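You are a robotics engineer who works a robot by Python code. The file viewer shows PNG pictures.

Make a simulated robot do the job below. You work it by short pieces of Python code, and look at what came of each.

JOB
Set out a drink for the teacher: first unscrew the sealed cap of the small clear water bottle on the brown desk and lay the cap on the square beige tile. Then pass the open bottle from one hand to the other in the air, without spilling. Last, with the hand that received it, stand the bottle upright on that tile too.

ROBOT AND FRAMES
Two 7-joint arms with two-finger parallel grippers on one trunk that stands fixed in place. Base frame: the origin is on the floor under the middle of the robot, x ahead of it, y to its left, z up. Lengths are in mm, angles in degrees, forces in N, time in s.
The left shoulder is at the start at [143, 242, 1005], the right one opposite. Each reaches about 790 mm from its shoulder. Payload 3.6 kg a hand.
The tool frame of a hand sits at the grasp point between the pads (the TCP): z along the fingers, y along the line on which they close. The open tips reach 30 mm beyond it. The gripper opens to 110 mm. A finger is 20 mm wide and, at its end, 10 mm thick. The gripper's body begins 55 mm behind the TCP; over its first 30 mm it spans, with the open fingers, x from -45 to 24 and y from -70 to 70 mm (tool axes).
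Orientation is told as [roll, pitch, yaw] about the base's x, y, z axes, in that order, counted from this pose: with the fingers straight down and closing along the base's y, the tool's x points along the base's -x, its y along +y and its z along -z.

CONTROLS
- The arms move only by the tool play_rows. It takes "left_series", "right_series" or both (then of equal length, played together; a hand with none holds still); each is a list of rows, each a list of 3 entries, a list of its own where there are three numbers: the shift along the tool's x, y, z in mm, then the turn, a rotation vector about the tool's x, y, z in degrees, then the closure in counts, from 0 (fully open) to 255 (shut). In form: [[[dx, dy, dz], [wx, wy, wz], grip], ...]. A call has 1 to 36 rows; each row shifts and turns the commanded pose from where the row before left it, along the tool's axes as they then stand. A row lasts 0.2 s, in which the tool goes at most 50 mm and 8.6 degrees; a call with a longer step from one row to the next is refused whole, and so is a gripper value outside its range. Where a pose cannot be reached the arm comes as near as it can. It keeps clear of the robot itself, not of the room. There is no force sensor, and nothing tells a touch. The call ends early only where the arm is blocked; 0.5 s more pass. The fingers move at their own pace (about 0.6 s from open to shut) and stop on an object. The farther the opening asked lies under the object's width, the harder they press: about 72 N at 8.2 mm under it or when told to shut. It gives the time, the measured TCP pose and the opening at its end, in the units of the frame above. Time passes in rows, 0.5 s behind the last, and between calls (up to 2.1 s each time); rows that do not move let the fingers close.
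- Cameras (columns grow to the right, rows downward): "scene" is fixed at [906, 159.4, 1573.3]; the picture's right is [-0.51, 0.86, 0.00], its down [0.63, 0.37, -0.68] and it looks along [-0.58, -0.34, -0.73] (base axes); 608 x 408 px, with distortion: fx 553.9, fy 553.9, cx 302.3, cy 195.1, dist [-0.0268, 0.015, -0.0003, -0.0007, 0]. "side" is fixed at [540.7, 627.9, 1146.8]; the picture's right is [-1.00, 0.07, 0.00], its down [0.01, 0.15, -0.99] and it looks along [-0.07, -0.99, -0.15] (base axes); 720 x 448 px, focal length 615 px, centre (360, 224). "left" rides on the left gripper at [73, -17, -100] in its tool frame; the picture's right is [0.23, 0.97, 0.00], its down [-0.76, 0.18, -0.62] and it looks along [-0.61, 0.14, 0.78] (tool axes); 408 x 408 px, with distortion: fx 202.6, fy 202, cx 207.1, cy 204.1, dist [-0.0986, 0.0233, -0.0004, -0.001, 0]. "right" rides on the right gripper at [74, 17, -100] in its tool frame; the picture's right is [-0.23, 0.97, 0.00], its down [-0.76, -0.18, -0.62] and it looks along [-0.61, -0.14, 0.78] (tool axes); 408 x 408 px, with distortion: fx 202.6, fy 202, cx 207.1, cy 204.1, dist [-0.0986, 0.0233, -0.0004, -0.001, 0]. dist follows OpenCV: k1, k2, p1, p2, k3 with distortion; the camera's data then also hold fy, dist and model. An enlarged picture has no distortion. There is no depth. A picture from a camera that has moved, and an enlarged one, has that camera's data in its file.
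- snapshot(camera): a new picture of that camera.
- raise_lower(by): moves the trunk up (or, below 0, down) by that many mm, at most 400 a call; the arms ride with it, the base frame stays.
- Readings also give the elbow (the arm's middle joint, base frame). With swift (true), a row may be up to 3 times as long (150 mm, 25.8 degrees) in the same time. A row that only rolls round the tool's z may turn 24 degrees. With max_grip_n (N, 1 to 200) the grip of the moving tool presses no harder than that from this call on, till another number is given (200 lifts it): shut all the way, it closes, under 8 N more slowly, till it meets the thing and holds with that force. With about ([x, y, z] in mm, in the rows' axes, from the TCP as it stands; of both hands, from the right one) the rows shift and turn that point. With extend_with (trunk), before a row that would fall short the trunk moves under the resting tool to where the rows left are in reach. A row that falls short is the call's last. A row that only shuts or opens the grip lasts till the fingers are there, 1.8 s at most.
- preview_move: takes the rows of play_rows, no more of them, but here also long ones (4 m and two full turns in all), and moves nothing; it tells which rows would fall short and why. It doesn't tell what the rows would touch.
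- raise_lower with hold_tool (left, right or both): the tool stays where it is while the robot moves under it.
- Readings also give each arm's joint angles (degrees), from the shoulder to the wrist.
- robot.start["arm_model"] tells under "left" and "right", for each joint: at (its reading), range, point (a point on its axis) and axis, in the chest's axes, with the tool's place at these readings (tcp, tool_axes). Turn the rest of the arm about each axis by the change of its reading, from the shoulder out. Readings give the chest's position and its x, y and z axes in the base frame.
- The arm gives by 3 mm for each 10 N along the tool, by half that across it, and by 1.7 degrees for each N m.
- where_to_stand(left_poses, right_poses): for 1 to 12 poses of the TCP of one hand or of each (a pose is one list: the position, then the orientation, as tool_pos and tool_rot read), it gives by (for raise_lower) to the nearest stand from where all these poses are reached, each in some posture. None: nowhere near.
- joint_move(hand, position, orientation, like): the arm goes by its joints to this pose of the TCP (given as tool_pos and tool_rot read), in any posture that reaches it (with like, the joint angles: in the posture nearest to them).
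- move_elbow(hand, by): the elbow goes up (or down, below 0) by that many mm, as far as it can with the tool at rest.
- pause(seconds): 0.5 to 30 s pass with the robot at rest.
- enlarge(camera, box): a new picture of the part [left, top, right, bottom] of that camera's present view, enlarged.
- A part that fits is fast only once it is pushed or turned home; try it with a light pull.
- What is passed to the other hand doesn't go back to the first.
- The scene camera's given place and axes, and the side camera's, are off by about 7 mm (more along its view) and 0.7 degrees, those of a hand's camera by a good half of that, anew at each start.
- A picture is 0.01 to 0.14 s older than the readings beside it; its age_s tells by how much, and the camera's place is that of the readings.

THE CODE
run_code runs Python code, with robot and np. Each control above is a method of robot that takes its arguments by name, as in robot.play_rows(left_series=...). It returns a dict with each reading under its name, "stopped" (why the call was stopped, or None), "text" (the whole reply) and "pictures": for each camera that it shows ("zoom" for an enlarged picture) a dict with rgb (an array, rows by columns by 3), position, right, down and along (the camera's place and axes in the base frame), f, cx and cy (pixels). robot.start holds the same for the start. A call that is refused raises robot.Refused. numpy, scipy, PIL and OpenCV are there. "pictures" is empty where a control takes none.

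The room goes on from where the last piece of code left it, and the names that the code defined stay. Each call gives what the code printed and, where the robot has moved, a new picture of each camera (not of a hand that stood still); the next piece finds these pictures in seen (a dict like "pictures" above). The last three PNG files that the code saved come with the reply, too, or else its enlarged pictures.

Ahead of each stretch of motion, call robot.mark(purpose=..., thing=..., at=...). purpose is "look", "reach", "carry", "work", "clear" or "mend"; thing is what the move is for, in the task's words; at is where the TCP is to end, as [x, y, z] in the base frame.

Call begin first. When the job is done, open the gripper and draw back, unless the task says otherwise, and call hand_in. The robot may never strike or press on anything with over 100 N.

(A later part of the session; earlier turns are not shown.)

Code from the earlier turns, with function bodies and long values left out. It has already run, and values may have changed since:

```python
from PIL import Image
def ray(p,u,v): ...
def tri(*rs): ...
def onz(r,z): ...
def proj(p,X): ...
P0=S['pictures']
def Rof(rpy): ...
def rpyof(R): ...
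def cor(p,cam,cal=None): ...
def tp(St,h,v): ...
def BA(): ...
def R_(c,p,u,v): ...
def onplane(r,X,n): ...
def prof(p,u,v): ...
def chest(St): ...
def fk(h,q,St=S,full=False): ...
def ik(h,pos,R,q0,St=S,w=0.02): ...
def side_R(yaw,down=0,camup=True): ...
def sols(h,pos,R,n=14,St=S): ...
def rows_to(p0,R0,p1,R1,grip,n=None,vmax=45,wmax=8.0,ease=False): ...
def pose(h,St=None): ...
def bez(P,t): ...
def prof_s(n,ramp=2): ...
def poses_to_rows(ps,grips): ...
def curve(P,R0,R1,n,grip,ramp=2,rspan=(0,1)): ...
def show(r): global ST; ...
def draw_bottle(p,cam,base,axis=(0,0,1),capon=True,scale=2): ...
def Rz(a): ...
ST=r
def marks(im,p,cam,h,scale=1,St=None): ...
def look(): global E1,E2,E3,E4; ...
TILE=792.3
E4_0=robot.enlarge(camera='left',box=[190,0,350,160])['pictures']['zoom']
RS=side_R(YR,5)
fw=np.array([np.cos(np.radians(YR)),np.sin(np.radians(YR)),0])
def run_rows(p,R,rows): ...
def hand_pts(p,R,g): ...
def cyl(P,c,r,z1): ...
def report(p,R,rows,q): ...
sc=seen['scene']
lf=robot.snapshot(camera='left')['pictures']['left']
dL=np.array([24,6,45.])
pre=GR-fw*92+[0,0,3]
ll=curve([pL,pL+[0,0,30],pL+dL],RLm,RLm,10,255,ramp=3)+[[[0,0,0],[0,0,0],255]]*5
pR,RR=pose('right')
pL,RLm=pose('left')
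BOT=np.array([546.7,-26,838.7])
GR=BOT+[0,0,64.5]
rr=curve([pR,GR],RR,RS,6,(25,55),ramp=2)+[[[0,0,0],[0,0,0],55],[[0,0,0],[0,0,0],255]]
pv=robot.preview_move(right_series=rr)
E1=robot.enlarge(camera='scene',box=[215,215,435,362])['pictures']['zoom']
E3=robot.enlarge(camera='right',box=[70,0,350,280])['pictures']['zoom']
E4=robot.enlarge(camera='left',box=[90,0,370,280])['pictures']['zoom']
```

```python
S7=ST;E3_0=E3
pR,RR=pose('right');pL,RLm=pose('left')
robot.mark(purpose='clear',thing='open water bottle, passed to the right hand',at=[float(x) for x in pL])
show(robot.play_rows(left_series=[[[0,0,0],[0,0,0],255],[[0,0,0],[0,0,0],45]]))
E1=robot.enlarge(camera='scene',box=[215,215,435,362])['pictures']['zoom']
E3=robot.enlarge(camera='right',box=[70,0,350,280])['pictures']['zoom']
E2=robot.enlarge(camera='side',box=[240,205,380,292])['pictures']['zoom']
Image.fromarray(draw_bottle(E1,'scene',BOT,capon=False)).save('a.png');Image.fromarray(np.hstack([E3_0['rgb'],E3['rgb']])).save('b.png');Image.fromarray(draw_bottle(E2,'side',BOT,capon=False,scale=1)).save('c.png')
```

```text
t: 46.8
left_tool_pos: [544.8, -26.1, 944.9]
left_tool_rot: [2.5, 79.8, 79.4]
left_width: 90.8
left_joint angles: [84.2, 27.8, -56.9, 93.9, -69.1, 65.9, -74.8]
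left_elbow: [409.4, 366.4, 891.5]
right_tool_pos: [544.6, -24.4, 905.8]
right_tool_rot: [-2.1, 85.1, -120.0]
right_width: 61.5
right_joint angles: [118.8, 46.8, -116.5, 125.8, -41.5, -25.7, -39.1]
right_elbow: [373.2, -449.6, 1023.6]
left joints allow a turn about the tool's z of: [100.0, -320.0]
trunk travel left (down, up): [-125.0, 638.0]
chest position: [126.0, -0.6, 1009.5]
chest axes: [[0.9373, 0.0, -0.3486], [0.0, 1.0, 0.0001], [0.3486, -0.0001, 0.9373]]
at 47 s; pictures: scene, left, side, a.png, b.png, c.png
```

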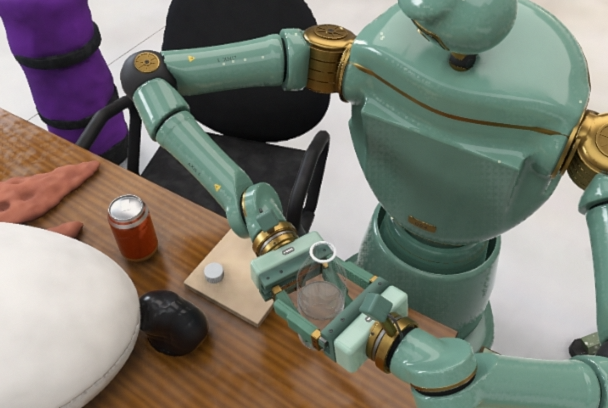

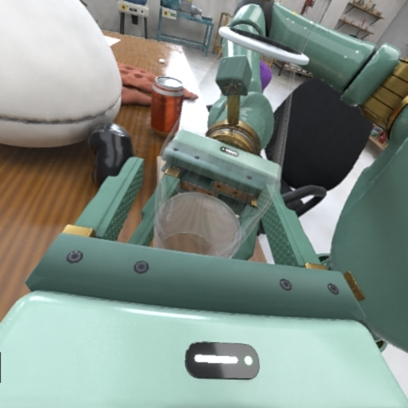

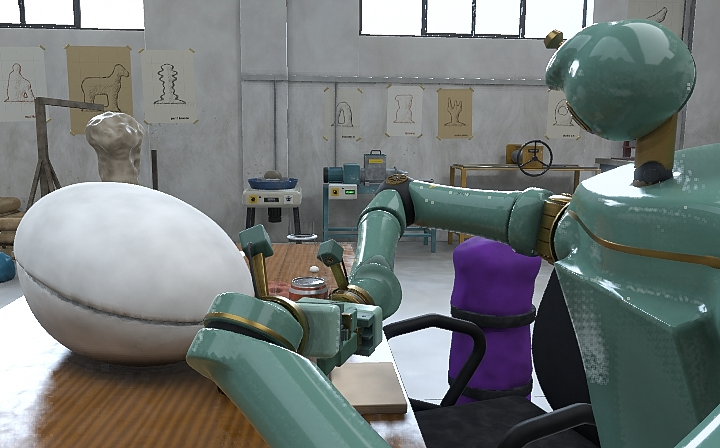

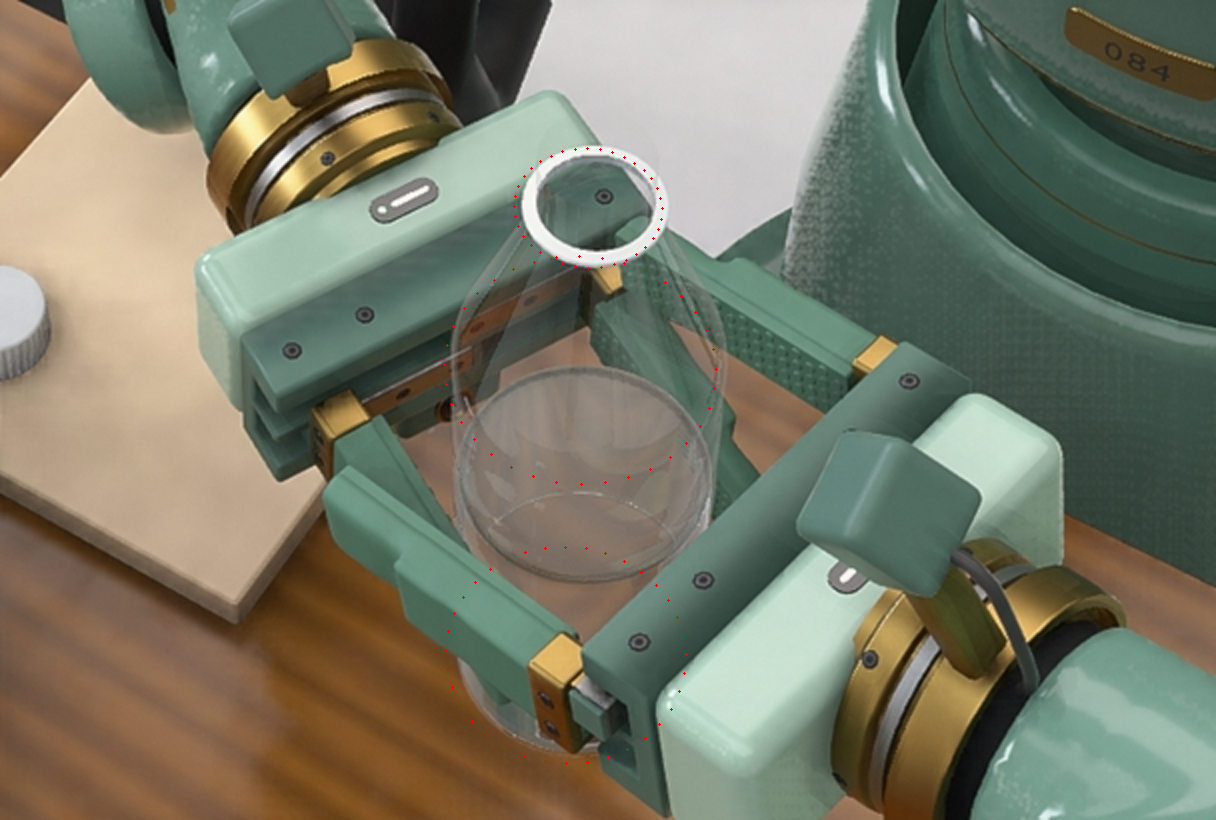

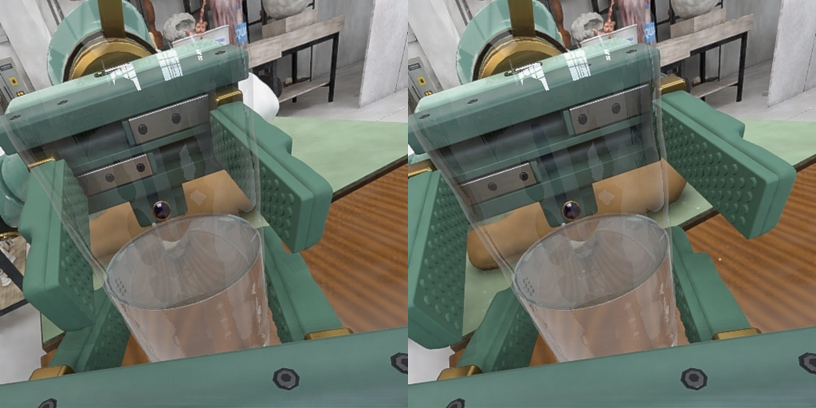

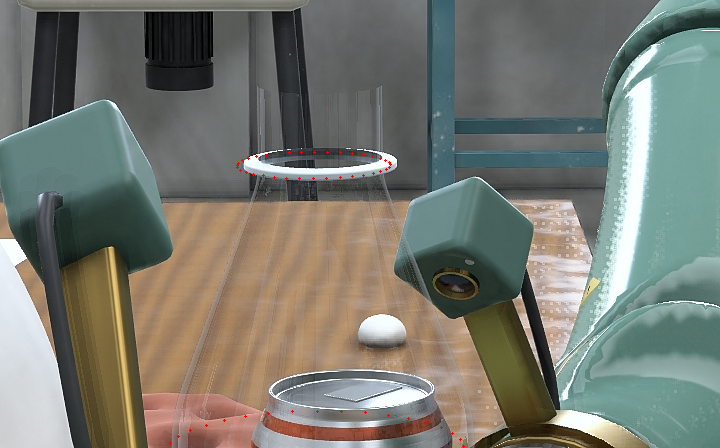

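```python
pR,RR=pose('right');pL,RLm=pose('left')
BOT=np.array([545.6,-25.5,838.6])
PL=np.array([470,-182,TILE])
d=PL+[0,0,6]-BOT
fl=RLm[:,2].copy();fl[2]=0;fl/=np.linalg.norm(fl)
ll=curve([pL,pL-fl*70+[0,0,8],pL-fl*125+[-15,0,60]],RLm,RLm,8,(35,0),ramp=2)+[[[0,0,0],[0,0,0],0]]*8
rr=[[[0,0,0],[0,0,0],255]]*3+curve([pR,pR+[d[0]*.6,d[1]*.6,0],pR+[d[0],d[1],-5],pR+d],RR,RR,13,255,ramp=3)
report(pR,RR,rr[3::2],ST['right_joint angles'])
pv=robot.preview_move(right_series=rr,left_series=ll);print(pv['text'])
if pv['text'].startswith('every'):
    robot.mark(purpose='carry',thing='open water bottle',at=[float(x) for x in pR+d-[0,0,6]])
    show(robot.play_rows(right_series=rr,left_series=ll))
B2=PL+[0,0,6]
E1=robot.enlarge(camera='scene',box=[160,170,370,340])['pictures']['zoom']
E2=robot.enlarge(camera='side',box=[270,230,450,430])['pictures']['zoom']
E4=robot.enlarge(camera='left',box=[140,50,300,210])['pictures']['zoom']
Image.fromarray(draw_bottle(E1,'scene',B2,capon=False)).save('a.png');Image.fromarray(draw_bottle(E4,'left',B2,capon=False)).save('b.png');Image.fromarray(draw_bottle(E2,'side',B2,capon=False)).save('c.png')
```

```text
rows 8 max step 23.5 0.0
rows 13 max step 26.7 0.0
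[541. -31. 906.] low 863.0 cap 80.0 black 47.0 can 131.0 bot 0.0 [ 119.   48. -117.  127.  -42.  -25.  -39.] 0.0 [ 371. -457. 1023.]
[532. -51. 905.] low 863.0 cap 74.0 black 45.0 can 116.0 bot 0.0 [ 118.   53. -117.  129.  -46.  -23.  -39.] 0.0 [ 353. -476. 1019.]
[521. -73. 904.] low 861.0 cap 62.0 black 44.0 can 101.0 bot 0.0 [ 117.   59. -116.  132.  -52.  -20.  -37.] 0.0 [ 330. -495. 1011.]
[513. -89. 900.] low 858.0 cap 57.0 black 43.0 can 90.0 bot 8.0 [ 114.   63. -114.  133.  -58.  -17.  -35.] 0.0 [ 310. -508. 1002.]
[508. -99. 895.] low 852.0 cap 50.0 black 43.0 can 84.0 bot 20.0 [ 111.   66. -112.  133.  -65.  -15.  -31.] 0.0 [ 297. -515.  994.]
[ 507. -102.  888.] low 845.0 cap 43.0 black 43.0 can 82.0 bot 23.0 [ 109.   66. -111.  133.  -68.  -15.  -29.] 0.0 [ 294. -517.  990.]
[ 507. -103.  886.] low 843.0 cap 41.0 black 43.0 can 81.0 bot 24.0 [ 109.   66. -111.  133.  -69.  -15.  -28.] 0.0 [ 294. -517.  988.]
every row is in reach
t: 50.4
left_tool_pos: [557.9, 97.1, 1004.5]
left_tool_rot: [-0.8, 80.0, 76.5]
left_width: 110.2
left_joint angles: [87.5, 41.6, -49.5, 92.2, -63.2, 82.5, -82.8]
left_elbow: [380.5, 430.9, 929.1]
right_tool_pos: [471.6, -183.5, 864.3]
right_tool_rot: [-2.0, 85.3, -119.7]
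right_width: 61.5
right_joint angles: [117.4, 83.2, -126.4, 133.5, -132.0, -21.3, 30.5]
right_elbow: [204.8, -552.2, 997.9]
left joints allow a turn about the tool's z of: [90.0, -310.0]
right joints allow a turn about the tool's z of: [150.0, -230.0]
trunk travel left (down, up): [-125.0, 638.0]
chest position: [125.1, 0.6, 1011.9]
chest axes: [[0.9384, 0.0, -0.3455], [0.0, 1.0, 0.0002], [0.3455, -0.0002, 0.9384]]
at 50 s; pictures: scene, right, left, side, a.png, b.png, c.png
```

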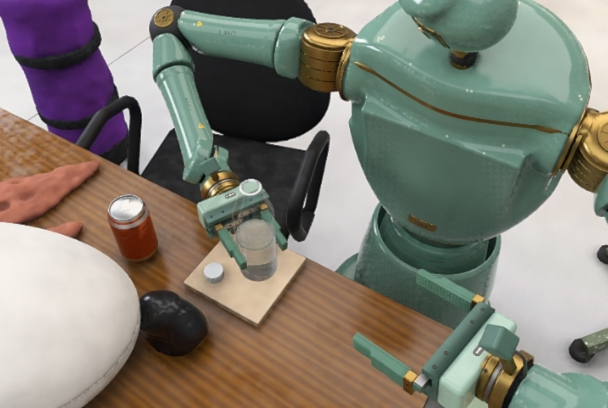

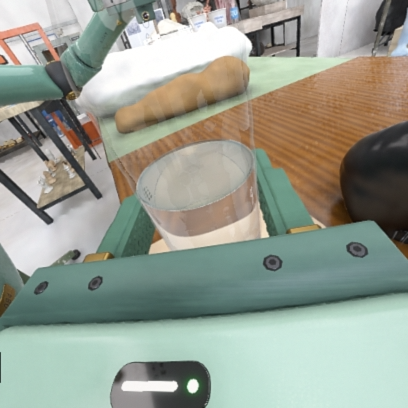

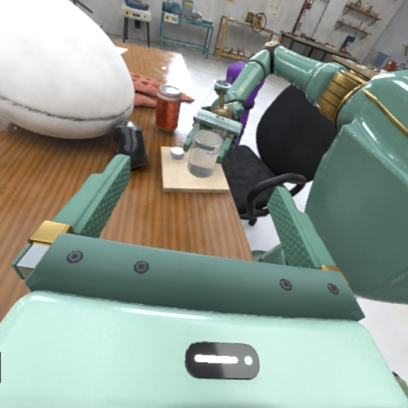

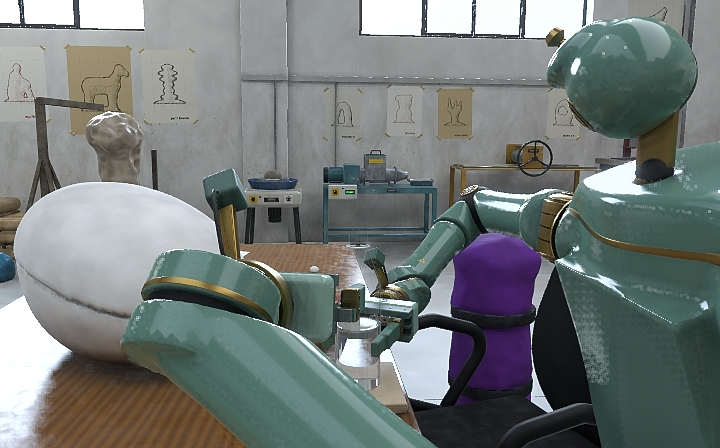

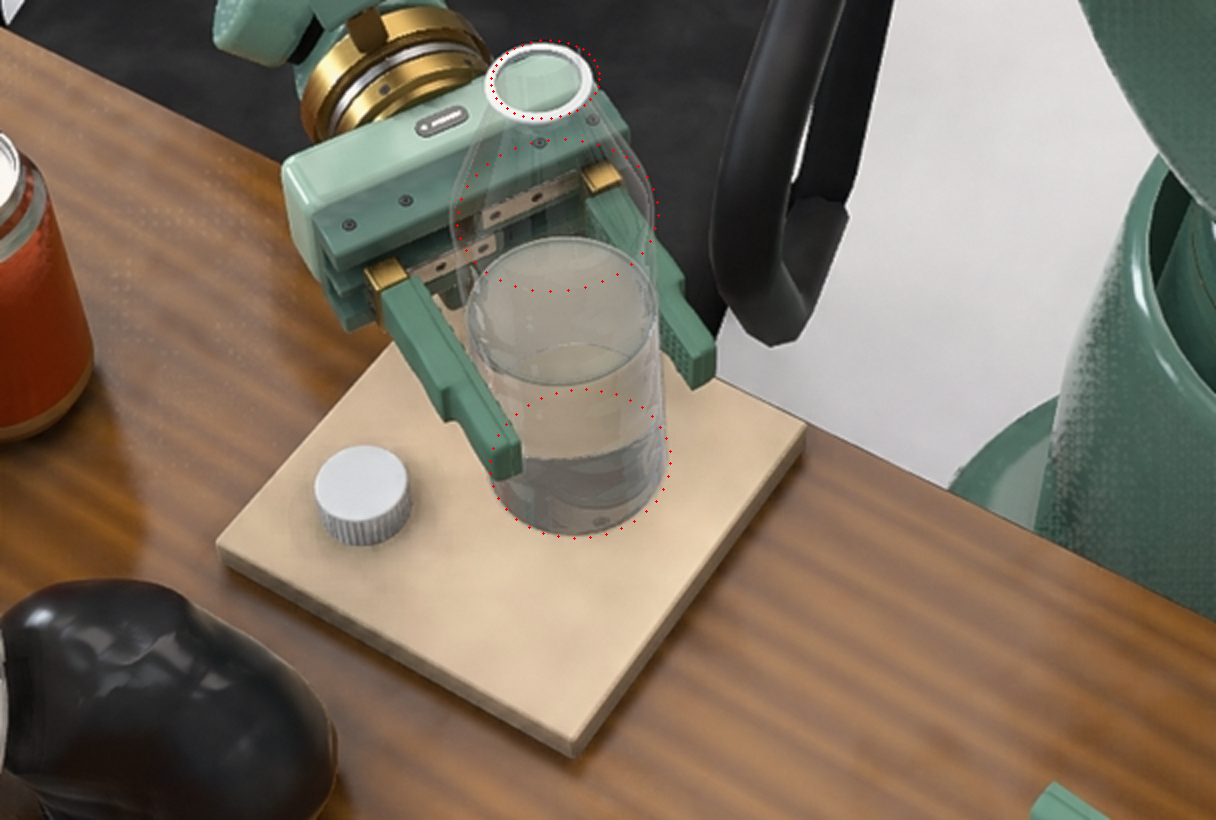

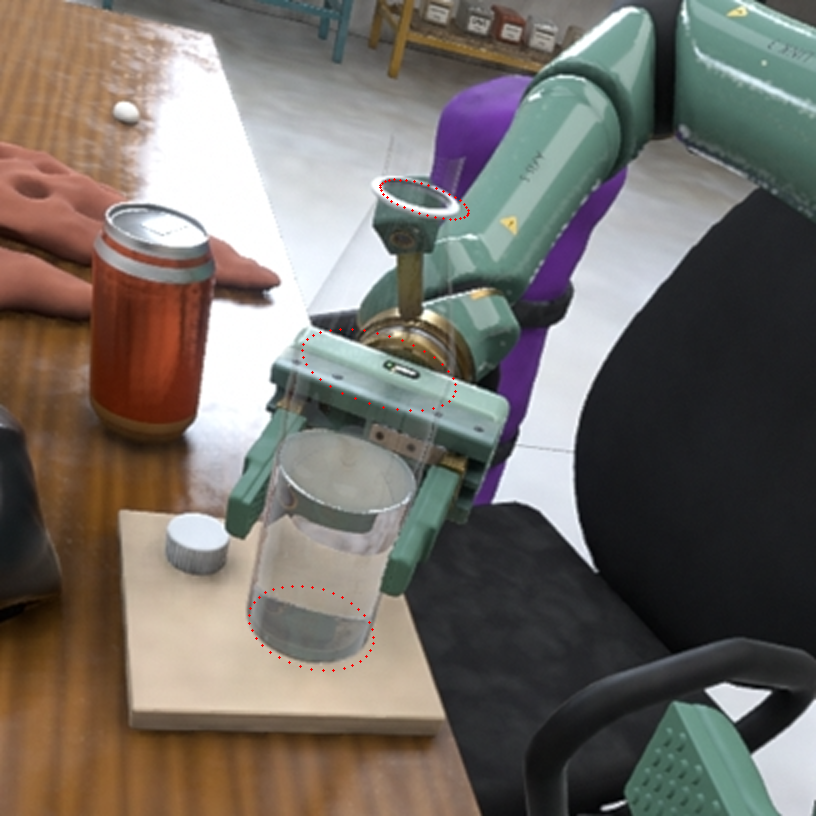

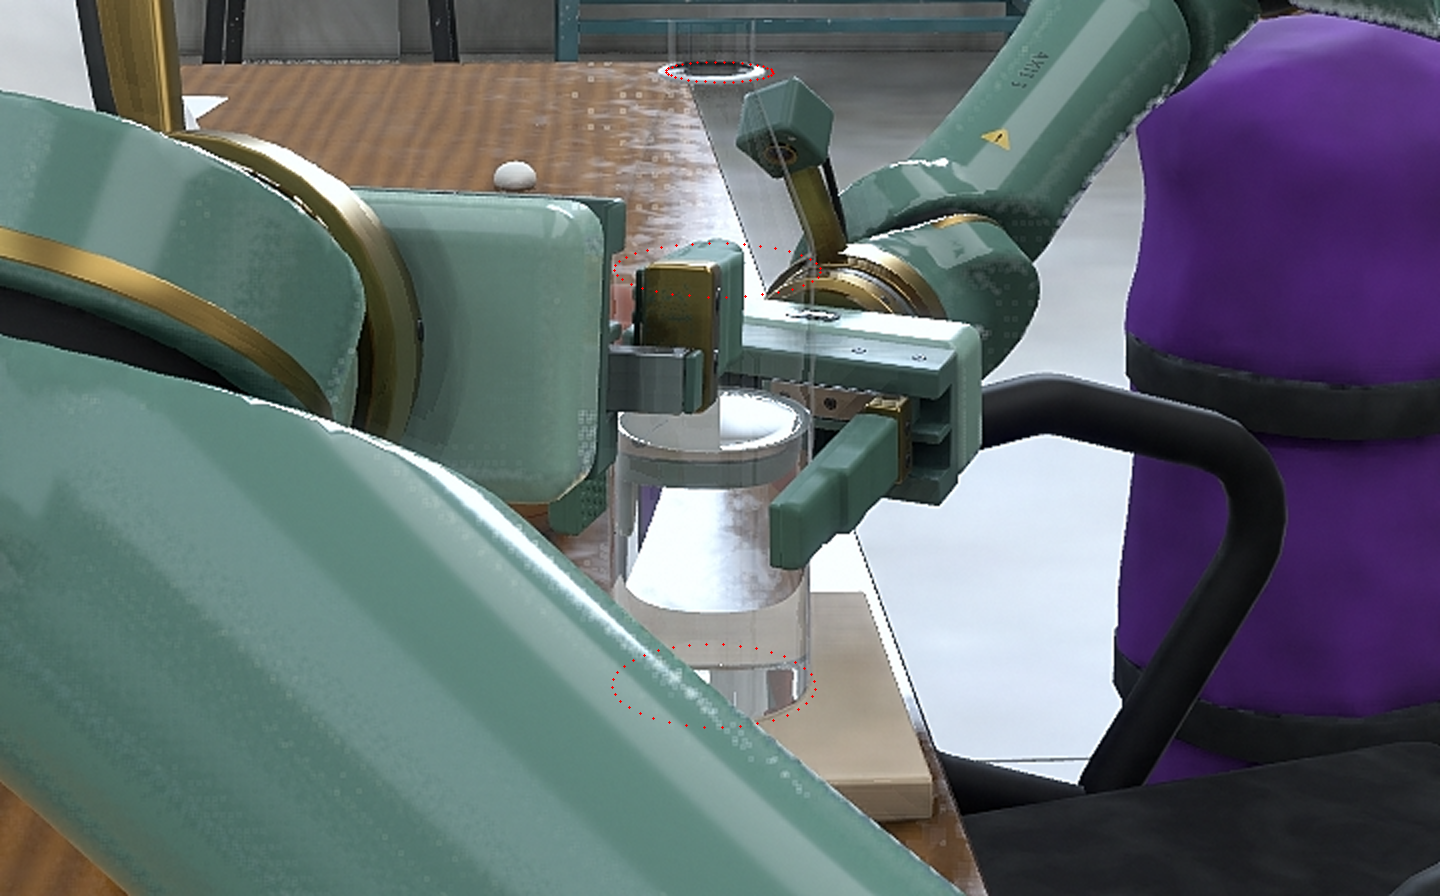

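```python
pR,RR=pose('right');dn=RR.T@np.array([0,0,-1.])
rr=[[[float(x) for x in dn*d],[0,0,0],g] for d,g in[(3,255),(2.3,255),(1.3,255),(0,255),(0,100),(0,10)]]
robot.mark(purpose='carry',thing='open water bottle',at=[float(x) for x in pR-[0,0,6.6]])
show(robot.play_rows(right_series=rr))
B2=np.array([472,-183.5,TILE])
E1=robot.enlarge(camera='scene',box=[160,170,370,340])['pictures']['zoom']
E2=robot.enlarge(camera='side',box=[270,230,450,430])['pictures']['zoom']
Image.fromarray(draw_bottle(E1,'scene',B2,capon=False)).save('a.png');Image.fromarray(draw_bottle(E2,'side',B2,capon=False)).save('c.png')
pR,RR=pose('right');fr=RR[:,2].copy();fr[2]=0;fr/=np.linalg.norm(fr)
rr=curve([pR,pR-fr*65+[0,0,5],pR-fr*100+[0,0,30],pR-fr*110+[0,0,80]],RR,RR,9,0,ramp=2)
BOT=B2;report(pR,RR,rr,ST['right_joint angles']);print(robot.preview_move(right_series=rr)['text'])
```

```text
t: 52.1
left_tool_pos: [557.8, 97.2, 1004.5]
left_tool_rot: [-0.8, 80.0, 76.5]
left_width: 110.2
left_joint angles: [87.5, 41.6, -49.5, 92.2, -63.2, 82.5, -82.8]
left_elbow: [380.5, 430.9, 929.1]
right_tool_pos: [471.3, -182.0, 859.0]
right_tool_rot: [-2.8, 85.4, -120.5]
right_width: 105.7
right_joint angles: [115.4, 82.4, -125.8, 133.1, -129.5, -22.2, 27.6]
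right_elbow: [207.1, -545.9, 994.3]
right joints allow a turn about the tool's z of: [150.0, -210.0]
trunk travel left (down, up): [-125.0, 638.0]
chest position: [125.0, 0.8, 1011.9]
chest axes: [[0.9385, 0.0, -0.3453], [0.0, 1.0, 0.0001], [0.3453, 0.0, 0.9385]]
rows 9 max step 23.2 0.0
[ 467. -190.  860.] low 816.0 cap 28.0 black 41.0 can 56.0 bot 22.0 [ 117.   85. -127.  133. -135.  -23.   34.] 0.0 [ 197. -549.  994.]
[ 459. -205.  862.] low 819.0 cap 44.0 black 45.0 can 52.0 bot 22.0 [ 118.   89. -128.  133. -146.  -25.   44.] 0.0 [ 175. -552.  992.]
[ 449. -225.  868.] low 825.0 cap 48.0 black 55.0 can 51.0 bot 24.0 [ 116.   94. -124.  133. -158.  -28.   58.] 0.0 [ 145. -554.  989.]
[ 440. -242.  877.] low 833.0 cap 56.0 black 65.0 can 51.0 bot 33.0 [ 112.   99. -118.  134. -164.  -32.   67.] 0.0 [ 121. -553.  991.]
[ 433. -255.  888.] low 844.0 cap 69.0 black 76.0 can 52.0 bot 42.0 [ 103.  102. -107.  134. -164.  -36.   71.] 0.0 [ 105. -552. 1002.]
[ 427. -266.  902.] low 859.0 cap 85.0 black 87.0 can 51.0 bot 51.0 [  98.  105. -100.  134. -164.  -39.   75.] 0.0 [  91. -550. 1011.]
[ 423. -274.  919.] low 875.0 cap 104.0 black 99.0 can 51.0 bot 58.0 [  95.  107.  -95.  134. -164.  -41.   79.] 0.0 [  79. -547. 1020.]
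[ 421. -278.  932.] low 888.0 cap 118.0 black 108.0 can 52.0 bot 62.0 [  94.  109.  -91.  135. -164.  -42.   82.] 0.0 [  72. -545. 1025.]
[ 420. -279.  939.] low 895.0 cap 125.0 black 113.0 can 52.0 bot 63.0 [  94.  110.  -89.  135. -164.  -43.   84.] 0.0 [  69. -545. 1028.]
every row is in reach
at 52 s; pictures: scene, right, side, a.png, c.png
```

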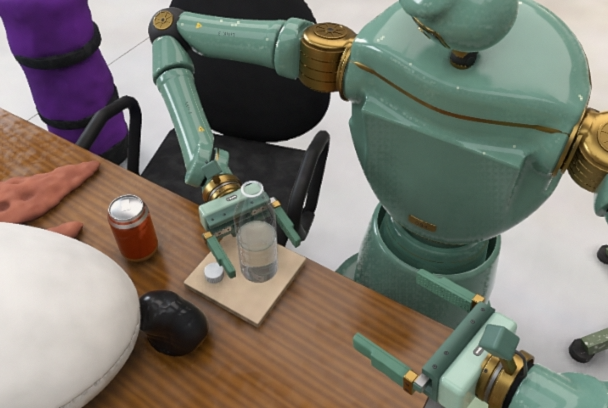

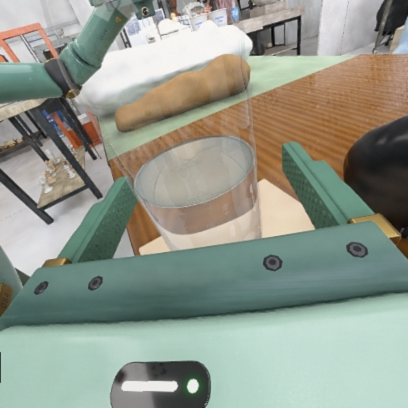

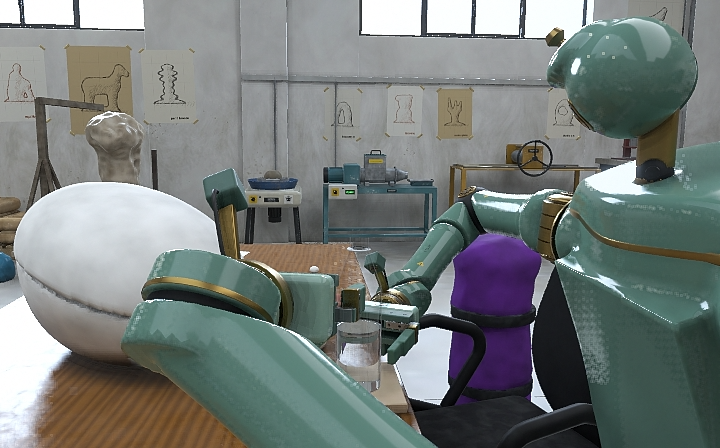

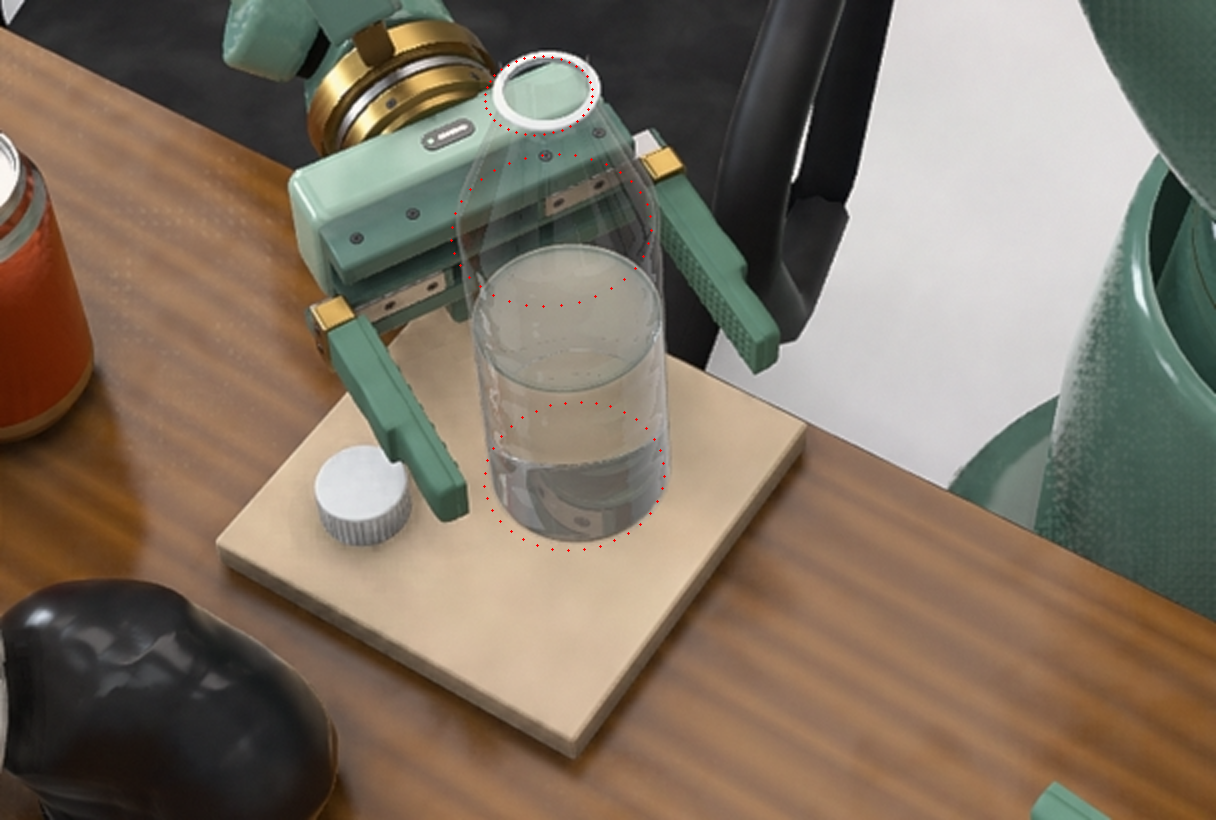

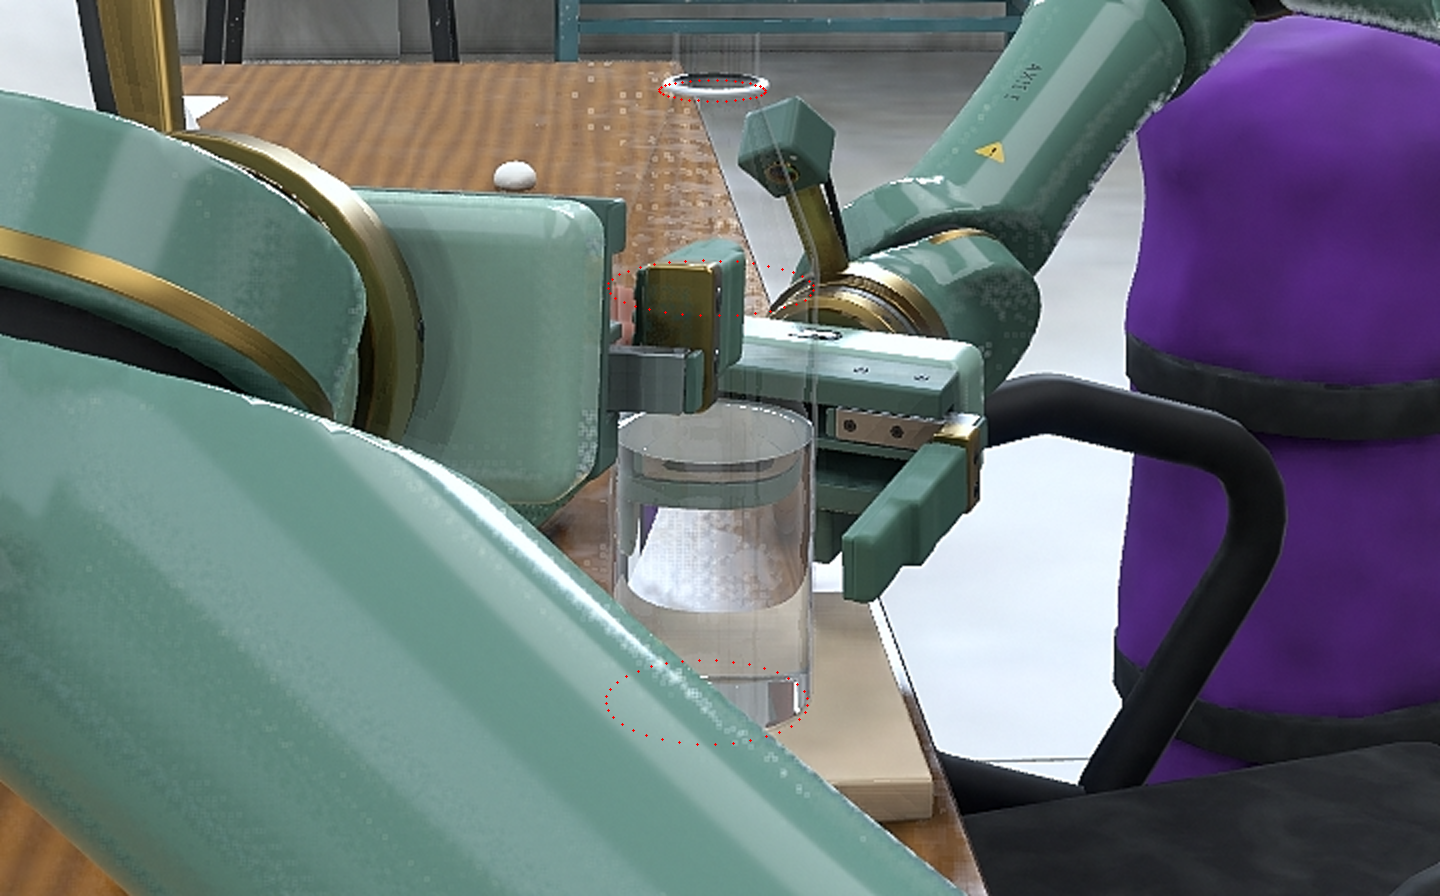

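```python
pR,RR=pose('right');BOT=np.array([470,-182,TILE])
end=pR-fr*88+[8,-5,185]
rr=curve([pR,pR-fr*75+[0,0,4],pR-fr*88+[0,0,45],end],RR,RR,10,0,ramp=2)
report(pR,RR,rr,ST['right_joint angles'])
pv=robot.preview_move(right_series=rr);print(pv['text'])
if pv['text'].startswith('every'):
    robot.mark(purpose='clear',thing='open water bottle',at=[float(x) for x in end])
    show(robot.play_rows(right_series=rr))
E1=robot.enlarge(camera='scene',box=[90,160,370,370])['pictures']['zoom']
E2=robot.enlarge(camera='side',box=[270,230,450,430])['pictures']['zoom']
E4=robot.enlarge(camera='left',box=[100,50,260,210])['pictures']['zoom']
```

```text
rows 10 max step 39.6 0.0
[ 467. -190.  860.] low 816.0 cap 28.0 black 41.0 can 56.0 bot 22.0 [ 117.   85. -127.  133. -135.  -23.   34.] 0.0 [ 198. -549.  994.]
[ 460. -204.  862.] low 819.0 cap 44.0 black 45.0 can 52.0 bot 22.0 [ 118.   89. -128.  133. -146.  -25.   44.] 0.0 [ 176. -552.  992.]
[ 450. -222.  870.] low 826.0 cap 49.0 black 53.0 can 51.0 bot 23.0 [ 117.   94. -124.  134. -157.  -27.   57.] 0.0 [ 148. -554.  990.]
[ 443. -236.  882.] low 839.0 cap 62.0 black 61.0 can 50.0 bot 29.0 [ 112.   98. -117.  134. -164.  -30.   67.] 0.0 [ 126. -553.  992.]
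[ 439. -246.  900.] low 857.0 cap 80.0 black 71.0 can 50.0 bot 35.0 [ 100.  101. -102.  135. -164.  -33.   72.] 0.0 [ 112. -553. 1005.]
[ 436. -254.  925.] low 881.0 cap 105.0 black 86.0 can 50.0 bot 39.0 [  93.  103.  -90.  136. -164.  -35.   77.] 0.0 [ 101. -551. 1018.]
[ 435. -259.  957.] low 913.0 cap 137.0 black 108.0 can 52.0 bot 41.0 [  88.  106.  -80.  136. -164.  -36.   85.] 0.0 [  91. -549. 1032.]
[ 436. -263.  996.] low 952.0 cap 176.0 black 139.0 can 75.0 bot 42.0 [  85.  108.  -68.  136. -164.  -38.   94.] 0.0 [  85. -546. 1046.]
[ 437. -264. 1027.] low 983.0 cap 207.0 black 166.0 can 101.0 bot 41.0 [  82.  109.  -59.  135. -164.  -39.  101.] 0.0 [  83. -544. 1055.]
[ 438. -265. 1044.] low 1000.0 cap 222.0 black 181.0 can 116.0 bot 41.0 [  80.  109.  -54.  134. -164.  -40.  105.] 0.0 [  83. -543. 1060.]
every row is in reach
t: 54.6
left_tool_pos: [557.6, 97.0, 1004.2]
left_tool_rot: [-0.6, 79.9, 76.7]
left_width: 110.2
left_joint angles: [87.3, 41.6, -49.6, 92.3, -63.2, 82.5, -82.9]
left_elbow: [379.6, 432.4, 925.6]
right_tool_pos: [436.6, -265.0, 1044.3]
right_tool_rot: [-4.2, 85.2, -121.9]
right_width: 109.6
right_joint angles: [72.2, 111.5, -48.1, 134.5, -157.4, -40.5, 99.0]
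right_elbow: [81.5, -537.0, 1081.2]
right joints allow a turn about the tool's z of: [100.0, -270.0]
trunk travel left (down, up): [-125.0, 638.0]
chest position: [125.1, -1.1, 1012.6]
chest axes: [[0.9387, 0.0001, -0.3448], [0.0, 1.0, 0.0002], [0.3448, -0.0002, 0.9387]]
at 55 s; pictures: scene, right, side, 136_zoom.png, 137_zoom.png, 138_zoom.png
```

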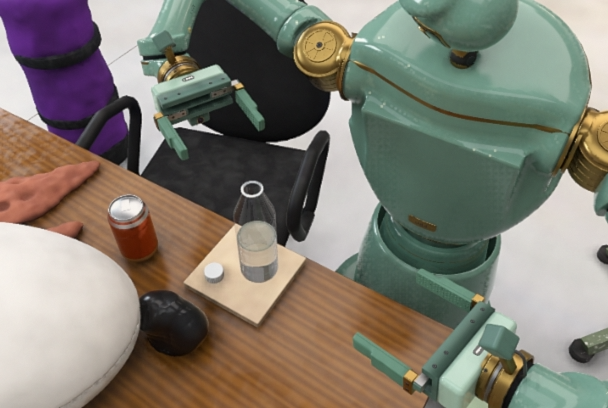

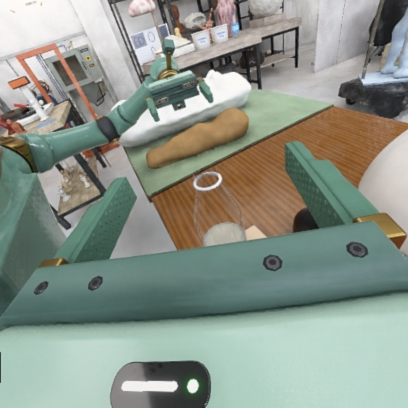

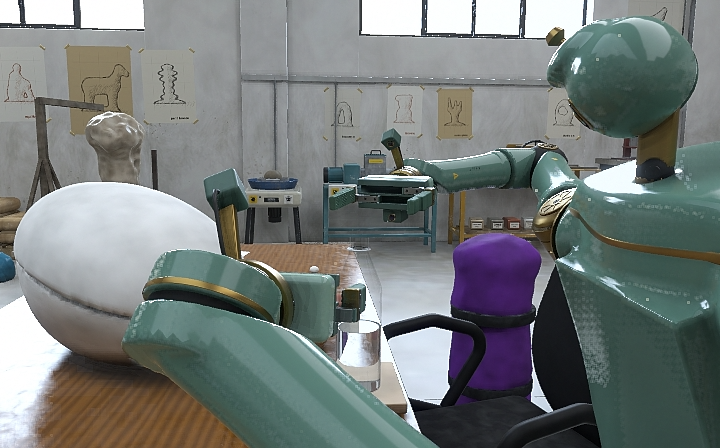

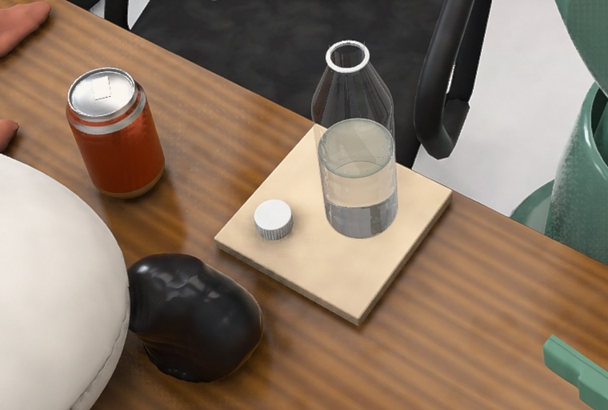

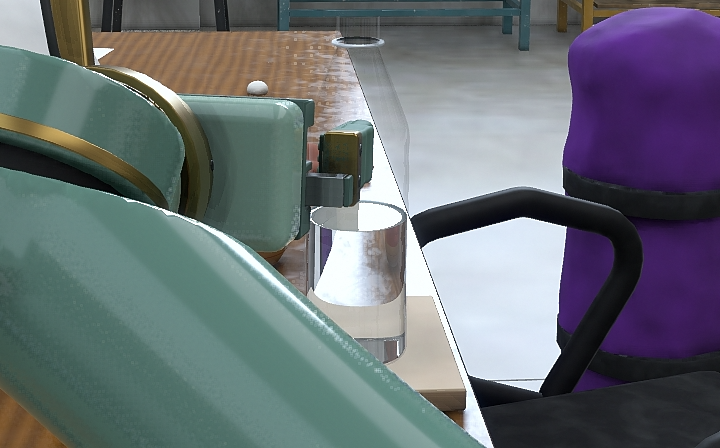

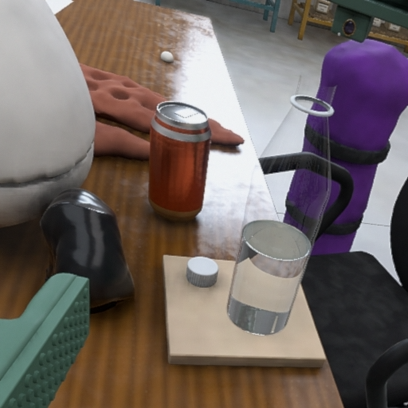

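```python
ring,e=tri(R_('scene',E1,347,56),R_('side',E2,358,42.5),R_('left',E4,312,105));print('ring',ring,e)
w,e=tri(R_('scene',E1,357,148),R_('side',E2,358,216),R_('left',E4,277,239));print('water',w,'depth',w[2]-TILE,e)
print('cap',tri(R_('scene',E1,273,214),R_('left',E4,202,265)))
a=P0['scene']['rgb'];b=seen['scene']['rgb']
Image.fromarray(np.hstack([a[:, :340],b[:, :340]])).save('a.png')
```

```text
ring [ 471.05 -181.7   989.27] [0.12 0.29 0.38]
water [ 470.73 -180.72  881.8 ] depth 89.50122051705875 [0.6  1.07 1.47]
cap (array([ 523.44, -234.57,  813.12]), array([0.39, 0.39]))
at 55 s; pictures: a.png
```

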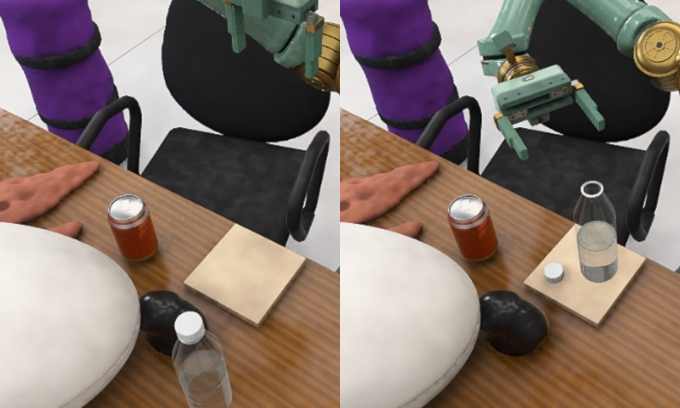

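```python
C1=robot.enlarge(camera='scene',box=[170,240,272,308])['pictures']['zoom']
C2=robot.enlarge(camera='left',box=[150,125,218,193])['pictures']['zoom']
```

```text
at 55 s; pictures: 140_zoom.png, 141_zoom.png
```

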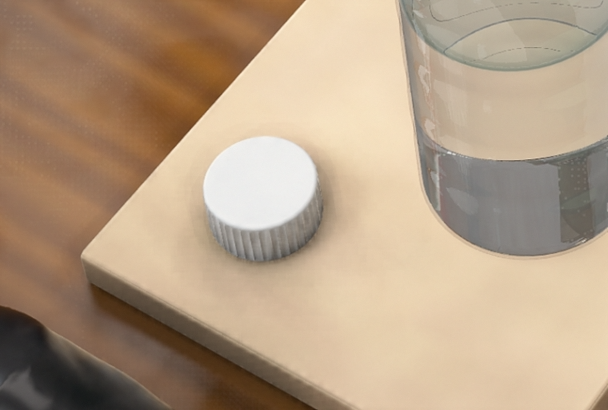

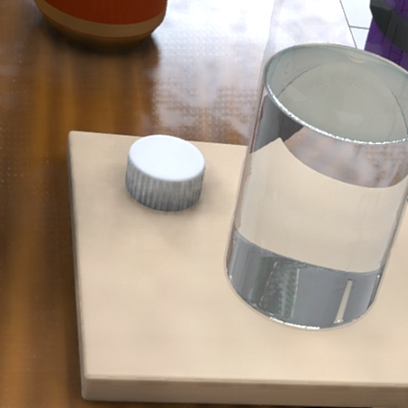

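Request:
hand_in()

```text
Handed in.
```

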